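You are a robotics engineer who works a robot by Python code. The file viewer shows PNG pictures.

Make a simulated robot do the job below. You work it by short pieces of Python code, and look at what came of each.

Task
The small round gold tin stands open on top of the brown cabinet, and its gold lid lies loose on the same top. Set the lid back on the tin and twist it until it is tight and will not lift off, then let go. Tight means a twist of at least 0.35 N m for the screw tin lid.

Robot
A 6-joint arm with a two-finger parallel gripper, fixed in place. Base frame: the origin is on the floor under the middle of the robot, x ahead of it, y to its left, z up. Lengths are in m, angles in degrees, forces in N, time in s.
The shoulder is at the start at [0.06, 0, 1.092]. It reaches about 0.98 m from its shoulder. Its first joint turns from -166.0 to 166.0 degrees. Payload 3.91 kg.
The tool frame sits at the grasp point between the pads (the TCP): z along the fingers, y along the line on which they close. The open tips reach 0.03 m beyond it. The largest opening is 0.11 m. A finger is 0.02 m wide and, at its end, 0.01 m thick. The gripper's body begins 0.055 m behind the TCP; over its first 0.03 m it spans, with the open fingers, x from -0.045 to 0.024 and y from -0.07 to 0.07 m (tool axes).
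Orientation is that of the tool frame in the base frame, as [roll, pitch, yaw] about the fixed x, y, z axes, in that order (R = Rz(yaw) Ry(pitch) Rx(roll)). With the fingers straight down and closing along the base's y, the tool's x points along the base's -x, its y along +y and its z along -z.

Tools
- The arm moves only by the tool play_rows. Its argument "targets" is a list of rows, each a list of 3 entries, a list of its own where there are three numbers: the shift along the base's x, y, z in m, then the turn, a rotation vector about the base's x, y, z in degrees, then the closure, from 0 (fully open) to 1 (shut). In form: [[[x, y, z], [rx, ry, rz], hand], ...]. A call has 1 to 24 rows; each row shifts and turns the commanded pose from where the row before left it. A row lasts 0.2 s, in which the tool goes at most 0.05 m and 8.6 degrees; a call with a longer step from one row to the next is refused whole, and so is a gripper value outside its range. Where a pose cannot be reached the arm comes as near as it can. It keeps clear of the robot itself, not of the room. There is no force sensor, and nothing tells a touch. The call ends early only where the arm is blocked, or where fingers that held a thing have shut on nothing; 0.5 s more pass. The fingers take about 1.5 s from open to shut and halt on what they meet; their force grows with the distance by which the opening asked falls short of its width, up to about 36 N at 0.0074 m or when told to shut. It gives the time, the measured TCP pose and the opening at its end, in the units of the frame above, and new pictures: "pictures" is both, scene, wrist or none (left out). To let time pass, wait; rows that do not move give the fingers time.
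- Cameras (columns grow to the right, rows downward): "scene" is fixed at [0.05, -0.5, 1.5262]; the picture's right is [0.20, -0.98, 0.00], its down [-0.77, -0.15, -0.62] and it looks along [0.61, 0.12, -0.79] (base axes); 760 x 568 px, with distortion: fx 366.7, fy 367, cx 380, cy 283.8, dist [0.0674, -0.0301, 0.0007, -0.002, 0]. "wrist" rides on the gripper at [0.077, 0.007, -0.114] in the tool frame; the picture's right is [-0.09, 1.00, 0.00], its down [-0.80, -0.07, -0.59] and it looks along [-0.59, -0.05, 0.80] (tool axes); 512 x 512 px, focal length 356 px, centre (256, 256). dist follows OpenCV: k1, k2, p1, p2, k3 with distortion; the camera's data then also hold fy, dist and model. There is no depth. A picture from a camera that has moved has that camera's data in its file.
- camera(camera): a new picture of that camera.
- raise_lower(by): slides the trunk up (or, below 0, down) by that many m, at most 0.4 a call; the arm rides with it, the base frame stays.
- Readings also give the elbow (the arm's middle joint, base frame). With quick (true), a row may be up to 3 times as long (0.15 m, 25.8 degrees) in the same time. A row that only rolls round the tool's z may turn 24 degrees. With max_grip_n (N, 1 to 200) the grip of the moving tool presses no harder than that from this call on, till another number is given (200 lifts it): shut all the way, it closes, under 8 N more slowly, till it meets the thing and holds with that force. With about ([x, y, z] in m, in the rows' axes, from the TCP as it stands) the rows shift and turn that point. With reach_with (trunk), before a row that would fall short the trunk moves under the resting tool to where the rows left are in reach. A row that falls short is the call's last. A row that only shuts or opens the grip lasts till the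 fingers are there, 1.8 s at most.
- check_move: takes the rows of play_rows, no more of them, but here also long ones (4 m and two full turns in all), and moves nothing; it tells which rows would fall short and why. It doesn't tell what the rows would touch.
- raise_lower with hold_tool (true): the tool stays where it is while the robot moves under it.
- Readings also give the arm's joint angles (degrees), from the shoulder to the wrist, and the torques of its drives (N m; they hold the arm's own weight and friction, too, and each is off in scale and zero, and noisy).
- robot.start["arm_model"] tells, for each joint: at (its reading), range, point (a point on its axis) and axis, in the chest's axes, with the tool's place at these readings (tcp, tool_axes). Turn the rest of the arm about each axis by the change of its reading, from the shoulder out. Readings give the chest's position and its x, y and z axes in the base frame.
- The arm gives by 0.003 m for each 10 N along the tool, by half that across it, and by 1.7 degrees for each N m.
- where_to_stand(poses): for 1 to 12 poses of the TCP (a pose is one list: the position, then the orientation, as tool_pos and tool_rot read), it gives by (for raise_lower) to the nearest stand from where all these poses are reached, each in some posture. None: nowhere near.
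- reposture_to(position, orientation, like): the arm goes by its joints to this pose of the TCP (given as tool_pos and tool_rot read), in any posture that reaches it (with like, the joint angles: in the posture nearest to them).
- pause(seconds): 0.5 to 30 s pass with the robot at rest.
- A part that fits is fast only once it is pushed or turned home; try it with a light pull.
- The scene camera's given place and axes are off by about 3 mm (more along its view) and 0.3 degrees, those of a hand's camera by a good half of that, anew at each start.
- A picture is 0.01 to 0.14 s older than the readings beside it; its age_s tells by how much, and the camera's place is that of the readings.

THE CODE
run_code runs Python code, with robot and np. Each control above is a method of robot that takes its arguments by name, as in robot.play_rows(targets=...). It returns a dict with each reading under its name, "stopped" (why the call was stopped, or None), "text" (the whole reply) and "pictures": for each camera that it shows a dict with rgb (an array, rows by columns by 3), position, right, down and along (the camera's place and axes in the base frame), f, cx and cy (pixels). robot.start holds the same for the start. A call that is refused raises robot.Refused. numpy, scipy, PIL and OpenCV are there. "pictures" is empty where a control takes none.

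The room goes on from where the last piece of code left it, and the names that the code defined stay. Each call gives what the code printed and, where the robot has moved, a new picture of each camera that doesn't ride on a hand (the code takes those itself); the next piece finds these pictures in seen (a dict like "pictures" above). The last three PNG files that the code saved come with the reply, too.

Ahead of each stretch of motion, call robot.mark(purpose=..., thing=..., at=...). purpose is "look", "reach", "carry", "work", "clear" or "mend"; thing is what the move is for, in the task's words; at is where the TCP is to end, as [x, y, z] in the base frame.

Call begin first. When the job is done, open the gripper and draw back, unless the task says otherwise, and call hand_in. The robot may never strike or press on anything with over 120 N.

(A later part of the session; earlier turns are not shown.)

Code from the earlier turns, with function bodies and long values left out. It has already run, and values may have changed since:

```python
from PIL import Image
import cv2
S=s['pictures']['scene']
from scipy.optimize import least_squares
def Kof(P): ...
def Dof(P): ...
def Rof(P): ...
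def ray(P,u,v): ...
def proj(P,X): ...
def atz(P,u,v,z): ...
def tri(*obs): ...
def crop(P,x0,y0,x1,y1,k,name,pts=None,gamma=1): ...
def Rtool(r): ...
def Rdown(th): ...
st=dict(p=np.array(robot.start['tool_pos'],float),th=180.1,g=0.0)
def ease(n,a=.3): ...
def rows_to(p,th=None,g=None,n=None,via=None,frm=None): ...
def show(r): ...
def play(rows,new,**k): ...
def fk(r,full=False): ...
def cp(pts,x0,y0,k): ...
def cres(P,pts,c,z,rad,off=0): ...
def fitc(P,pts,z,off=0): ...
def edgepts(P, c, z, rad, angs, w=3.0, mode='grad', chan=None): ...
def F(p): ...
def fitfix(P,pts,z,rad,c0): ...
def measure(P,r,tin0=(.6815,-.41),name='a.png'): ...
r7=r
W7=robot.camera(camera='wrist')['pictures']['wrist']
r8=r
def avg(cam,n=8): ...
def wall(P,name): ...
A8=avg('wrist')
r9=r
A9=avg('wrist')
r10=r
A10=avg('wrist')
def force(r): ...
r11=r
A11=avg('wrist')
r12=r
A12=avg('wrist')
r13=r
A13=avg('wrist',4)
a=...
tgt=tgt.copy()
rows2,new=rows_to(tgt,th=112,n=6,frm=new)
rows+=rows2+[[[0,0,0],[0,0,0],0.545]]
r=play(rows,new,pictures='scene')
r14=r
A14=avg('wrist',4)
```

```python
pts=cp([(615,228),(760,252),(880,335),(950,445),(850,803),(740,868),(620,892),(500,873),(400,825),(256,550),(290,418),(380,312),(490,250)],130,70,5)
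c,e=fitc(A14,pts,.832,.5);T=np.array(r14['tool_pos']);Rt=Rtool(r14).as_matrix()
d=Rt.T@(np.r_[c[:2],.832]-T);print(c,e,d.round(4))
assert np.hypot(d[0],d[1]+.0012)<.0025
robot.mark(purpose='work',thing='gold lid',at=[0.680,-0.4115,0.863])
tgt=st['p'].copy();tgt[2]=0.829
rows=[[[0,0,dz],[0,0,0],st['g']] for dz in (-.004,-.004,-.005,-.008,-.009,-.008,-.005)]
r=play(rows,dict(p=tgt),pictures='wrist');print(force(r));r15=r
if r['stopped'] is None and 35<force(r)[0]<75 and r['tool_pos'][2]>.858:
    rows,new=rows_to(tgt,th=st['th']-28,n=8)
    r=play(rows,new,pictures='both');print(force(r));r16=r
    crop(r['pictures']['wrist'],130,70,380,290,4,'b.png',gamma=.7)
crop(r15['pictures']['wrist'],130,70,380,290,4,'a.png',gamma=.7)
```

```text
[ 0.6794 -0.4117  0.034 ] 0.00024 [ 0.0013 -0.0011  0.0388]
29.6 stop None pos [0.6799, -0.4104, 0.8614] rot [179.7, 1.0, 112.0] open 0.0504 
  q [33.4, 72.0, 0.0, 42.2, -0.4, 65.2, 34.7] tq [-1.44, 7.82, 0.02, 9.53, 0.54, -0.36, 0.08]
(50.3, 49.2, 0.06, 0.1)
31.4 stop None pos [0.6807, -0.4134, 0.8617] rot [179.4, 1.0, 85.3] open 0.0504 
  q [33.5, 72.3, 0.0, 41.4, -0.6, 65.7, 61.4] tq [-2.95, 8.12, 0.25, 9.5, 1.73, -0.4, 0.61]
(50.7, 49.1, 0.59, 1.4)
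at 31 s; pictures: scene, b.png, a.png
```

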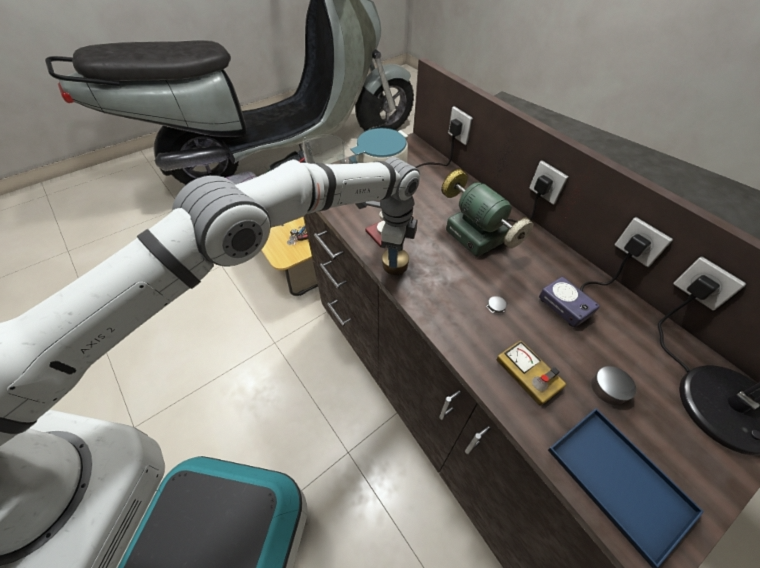

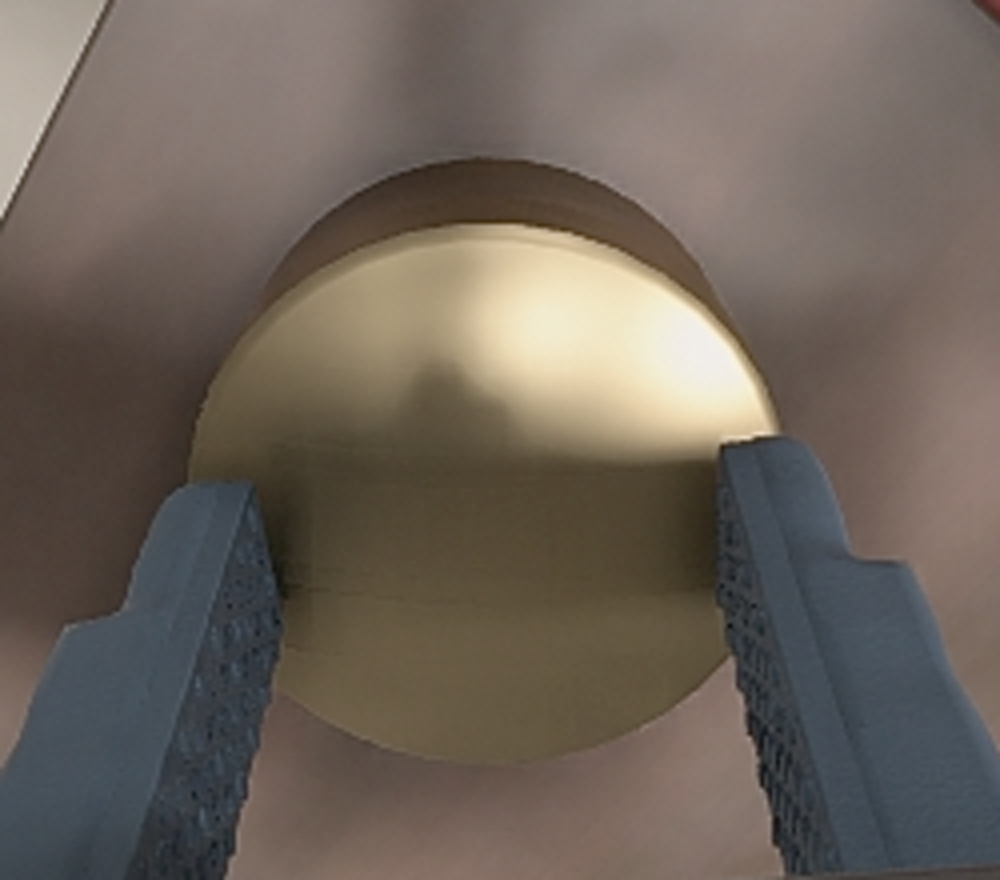

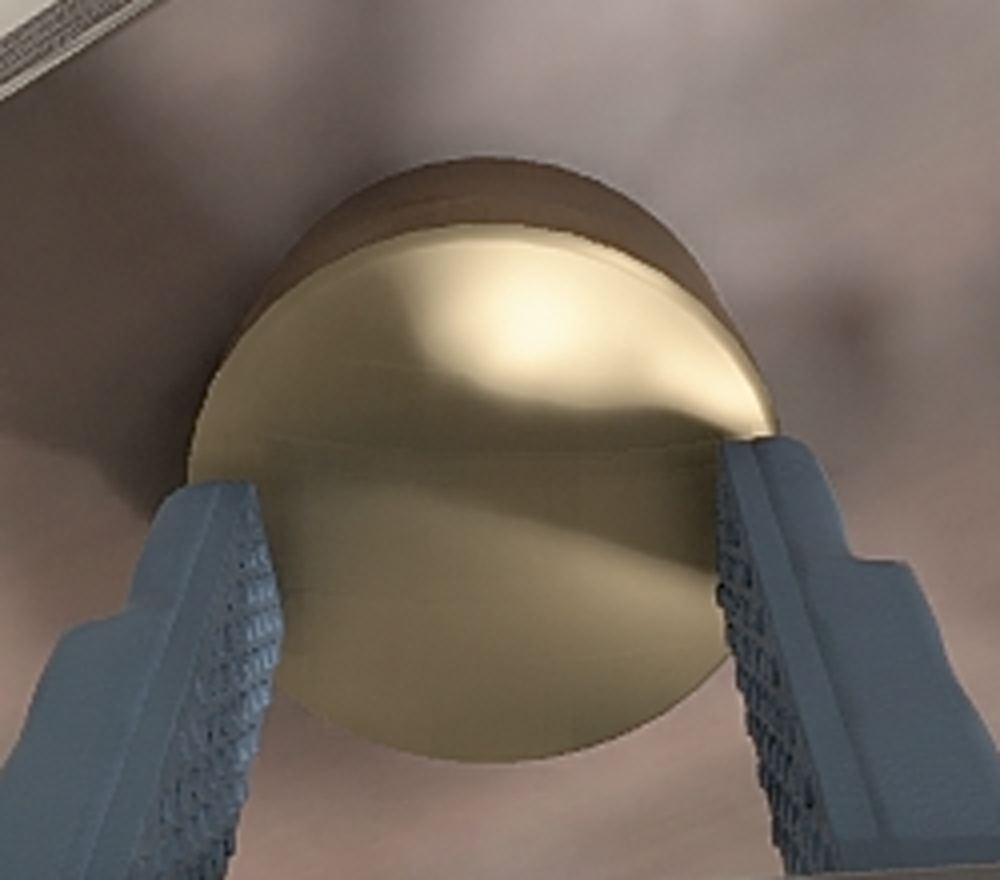

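```python
from scipy.ndimage import map_coordinates, gaussian_filter1d
def height(P,r,lz):
    T=np.array(r['tool_pos']);Rt=Rtool(r).as_matrix();th=r['tool_rot'][2]
    L=T+Rt@[.0003,-.0012,lz]
    for w in (3,1.5,1.2):
        lp=edgepts(P,L,L[2],.0341,th+np.arange(-40,41,4),w=w)+edgepts(P,L,L[2],.0341,th+np.arange(130,231,5),w=w,chan=[-.3,1,-.8])
        f=least_squares(lambda p:np.array(cres(P,lp,p[:2],p[2],.0341,.5))*1000,L,loss='cauchy',f_scale=.2);L=f.x
    z=L[2]-.031
    for w in (3,1.5):
        bp=edgepts(P,L,z,.0326,th+np.arange(-36,37,3),w=w,chan=[0,.2,.8])
        g=least_squares(lambda p:np.array(cres(P,bp,L[:2],p[0],.0326,.5))*1000,[z],loss='cauchy',f_scale=.2);z=g.x[0]
    return round((L[2]-z)*1000,2),L.round(4),(Rt.T@(L-T)).round(4),np.median(abs(f.fun)).round(2),np.median(abs(g.fun)).round(2)
for n,P,rr,lz in [('hover',W7,r7,.022),('set',A8,r8,.022),('90',A9,r9,.022),('190',A10,r10,.022),('208',A11,r11,.0215),('230',A12,r12,.009),('pull',A13,r13,.009),('free',A14,r14,.039),('press',r15['pictures']['wrist'],r15,.030),('257',r16['pictures']['wrist'],r16,.030)]:
    print(n,height(P,rr,lz))
```

```text
hover (np.float64(35.88), array([ 0.6801, -0.4104,  0.841 ]), array([ 0.0002, -0.0012,  0.0221]), np.float64(0.05), np.float64(0.05))
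set (np.float64(34.82), array([ 0.6819, -0.4104,  0.8344]), array([ 0.0016, -0.0016,  0.0212]), np.float64(0.18), np.float64(0.35))
90 (np.float64(30.83), array([ 0.6815, -0.4127,  0.8321]), array([ 0.0007, -0.0018,  0.0233]), np.float64(0.05), np.float64(0.11))
190 (np.float64(32.74), array([ 0.6797, -0.4119,  0.8307]), array([ 0.0008, -0.0009,  0.0241]), np.float64(0.24), np.float64(0.4))
208 (np.float64(32.6), array([ 0.6809, -0.4124,  0.8281]), array([-0.0009, -0.0014,  0.026 ]), np.float64(0.06), np.float64(0.07))
230 (np.float64(29.7), array([ 0.6789, -0.4112,  0.8311]), array([ 0.001 , -0.0017,  0.0097]), np.float64(0.07), np.float64(0.07))
pull (np.float64(35.19), array([ 0.6782, -0.4081,  0.8403]), array([ 0.0018, -0.0012,  0.0061]), np.float64(0.1), np.float64(0.21))
free (np.float64(29.7), array([ 0.6796, -0.4118,  0.8323]), array([ 0.0011, -0.0009,  0.0385]), np.float64(0.05), np.float64(0.05))
press (np.float64(29.37), array([ 0.679 , -0.4107,  0.8296]), array([ 0.0006, -0.0011,  0.0317]), np.float64(0.04), np.float64(0.04))
257 (np.float64(32.29), array([ 0.6785, -0.4141,  0.8288]), array([-0.0003, -0.0025,  0.0329]), np.float64(0.18), np.float64(0.27))
at 31 s; pictures: none, as the robot has not moved
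```

```python
robot.mark(purpose='clear',thing='gold lid',at=[0.61,-0.38,0.99])
rows=[[[0,0,dz],[0,0,0],st['g']] for dz in (.006,.011,.013,.015)]
f=dict(st,p=st['p']+[0,0,.045])
rows2,new=rows_to([0.61,-0.38,0.99],g=0.0,n=8,via=[[0.681,-0.412,0.95]],frm=f)
r=play(rows+rows2,new,pictures='both')
SE=avg('scene',4)
a=np.hstack([cv2.resize(P['rgb'][215:335,355:455],None,fx=7,fy=7,interpolation=cv2.INTER_CUBIC) for P in (S,SE)])
Image.fromarray((255*(a/255.)**.7).astype(np.uint8)).save('a.png')
crop(r['pictures']['wrist'],0,0,512,320,2,'b.png',gamma=.7)
```

```text
34.2 stop None pos [0.605, -0.3802, 0.9913] rot [179.9, -0.2, 83.9] open 0.11 
  q [34.9, 47.2, 0.0, 70.6, 0.3, 62.1, 61.1] tq [-0.07, -25.35, 0.08, -8.2, 0.22, 0.03, 0.01]
at 34 s; pictures: scene, a.png, b.png
```

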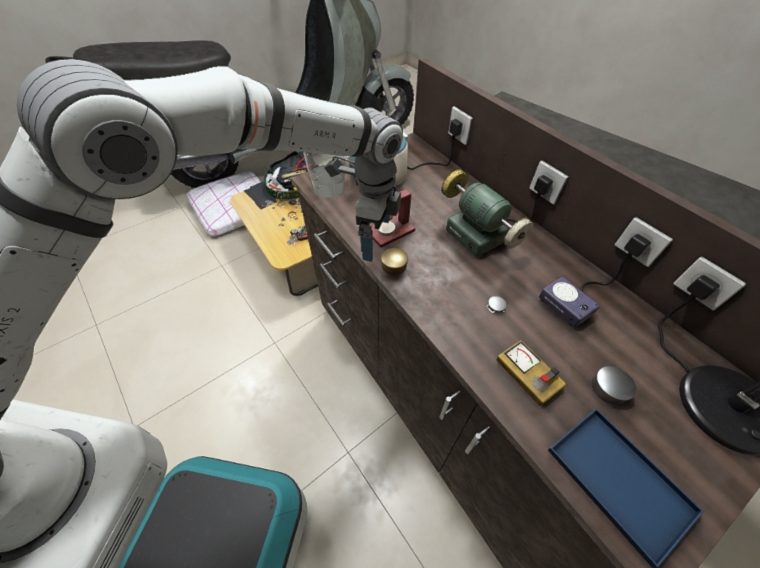

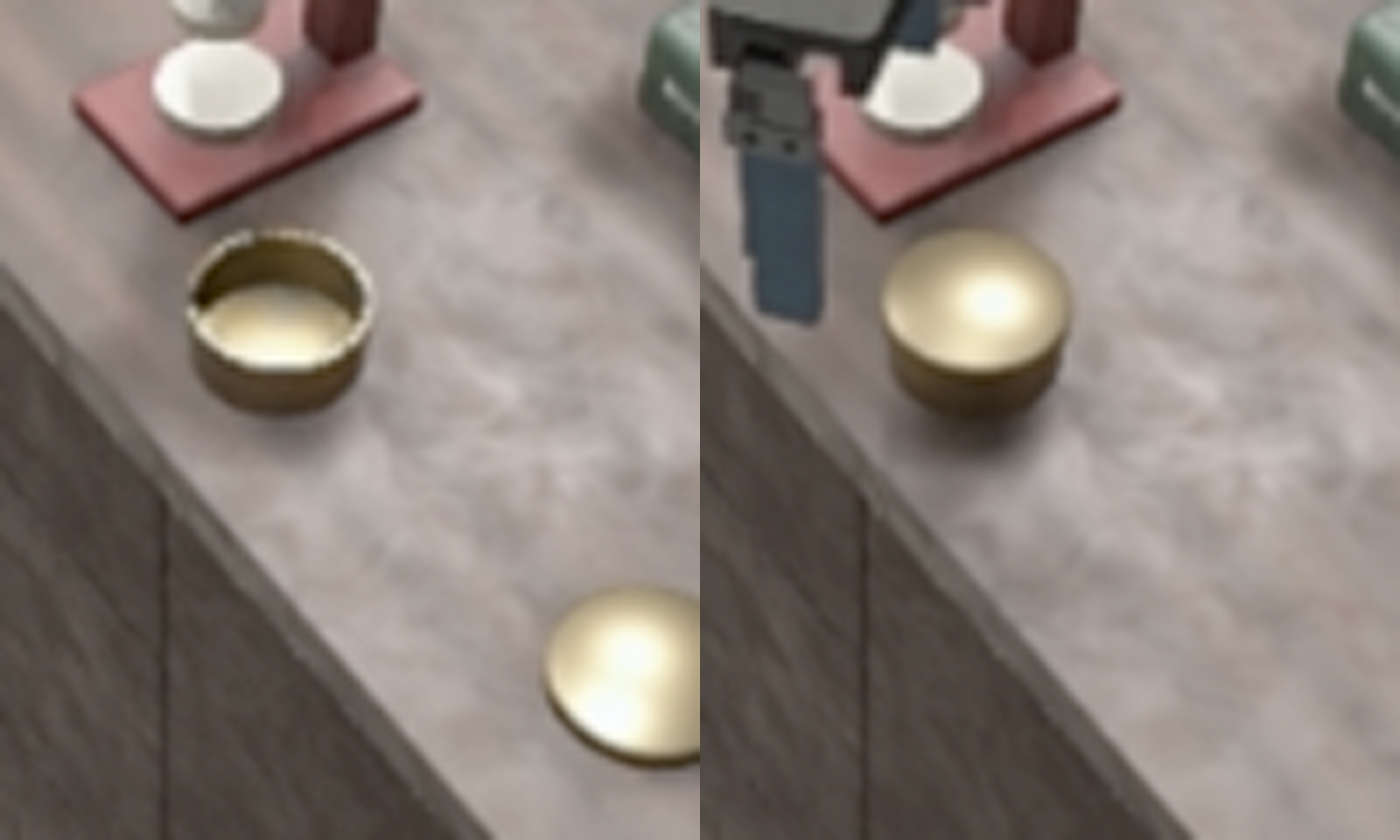

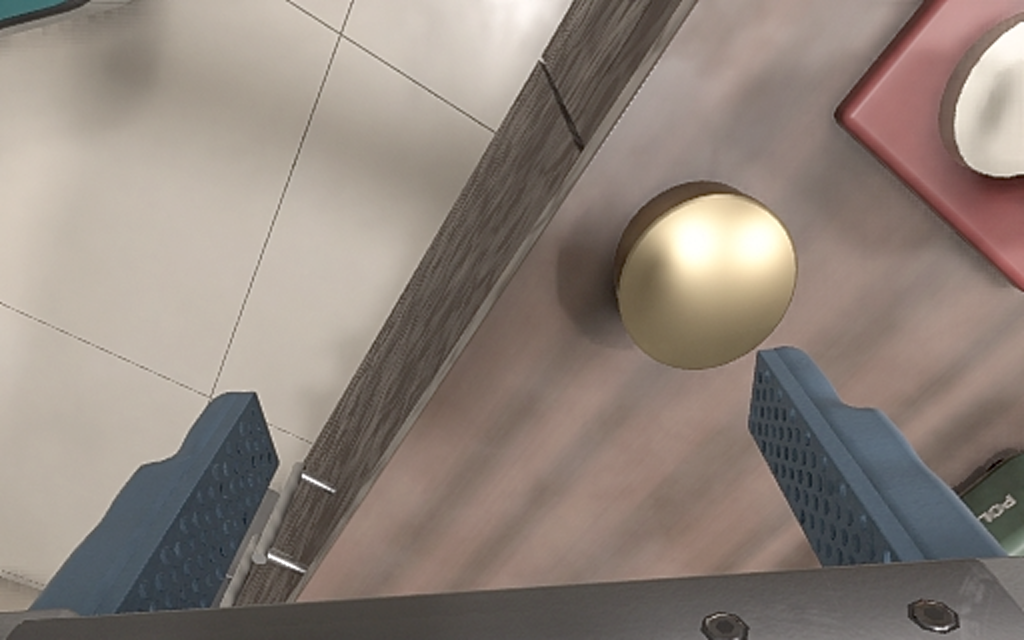

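Request:
hand_in()

```text
Handed in.
```

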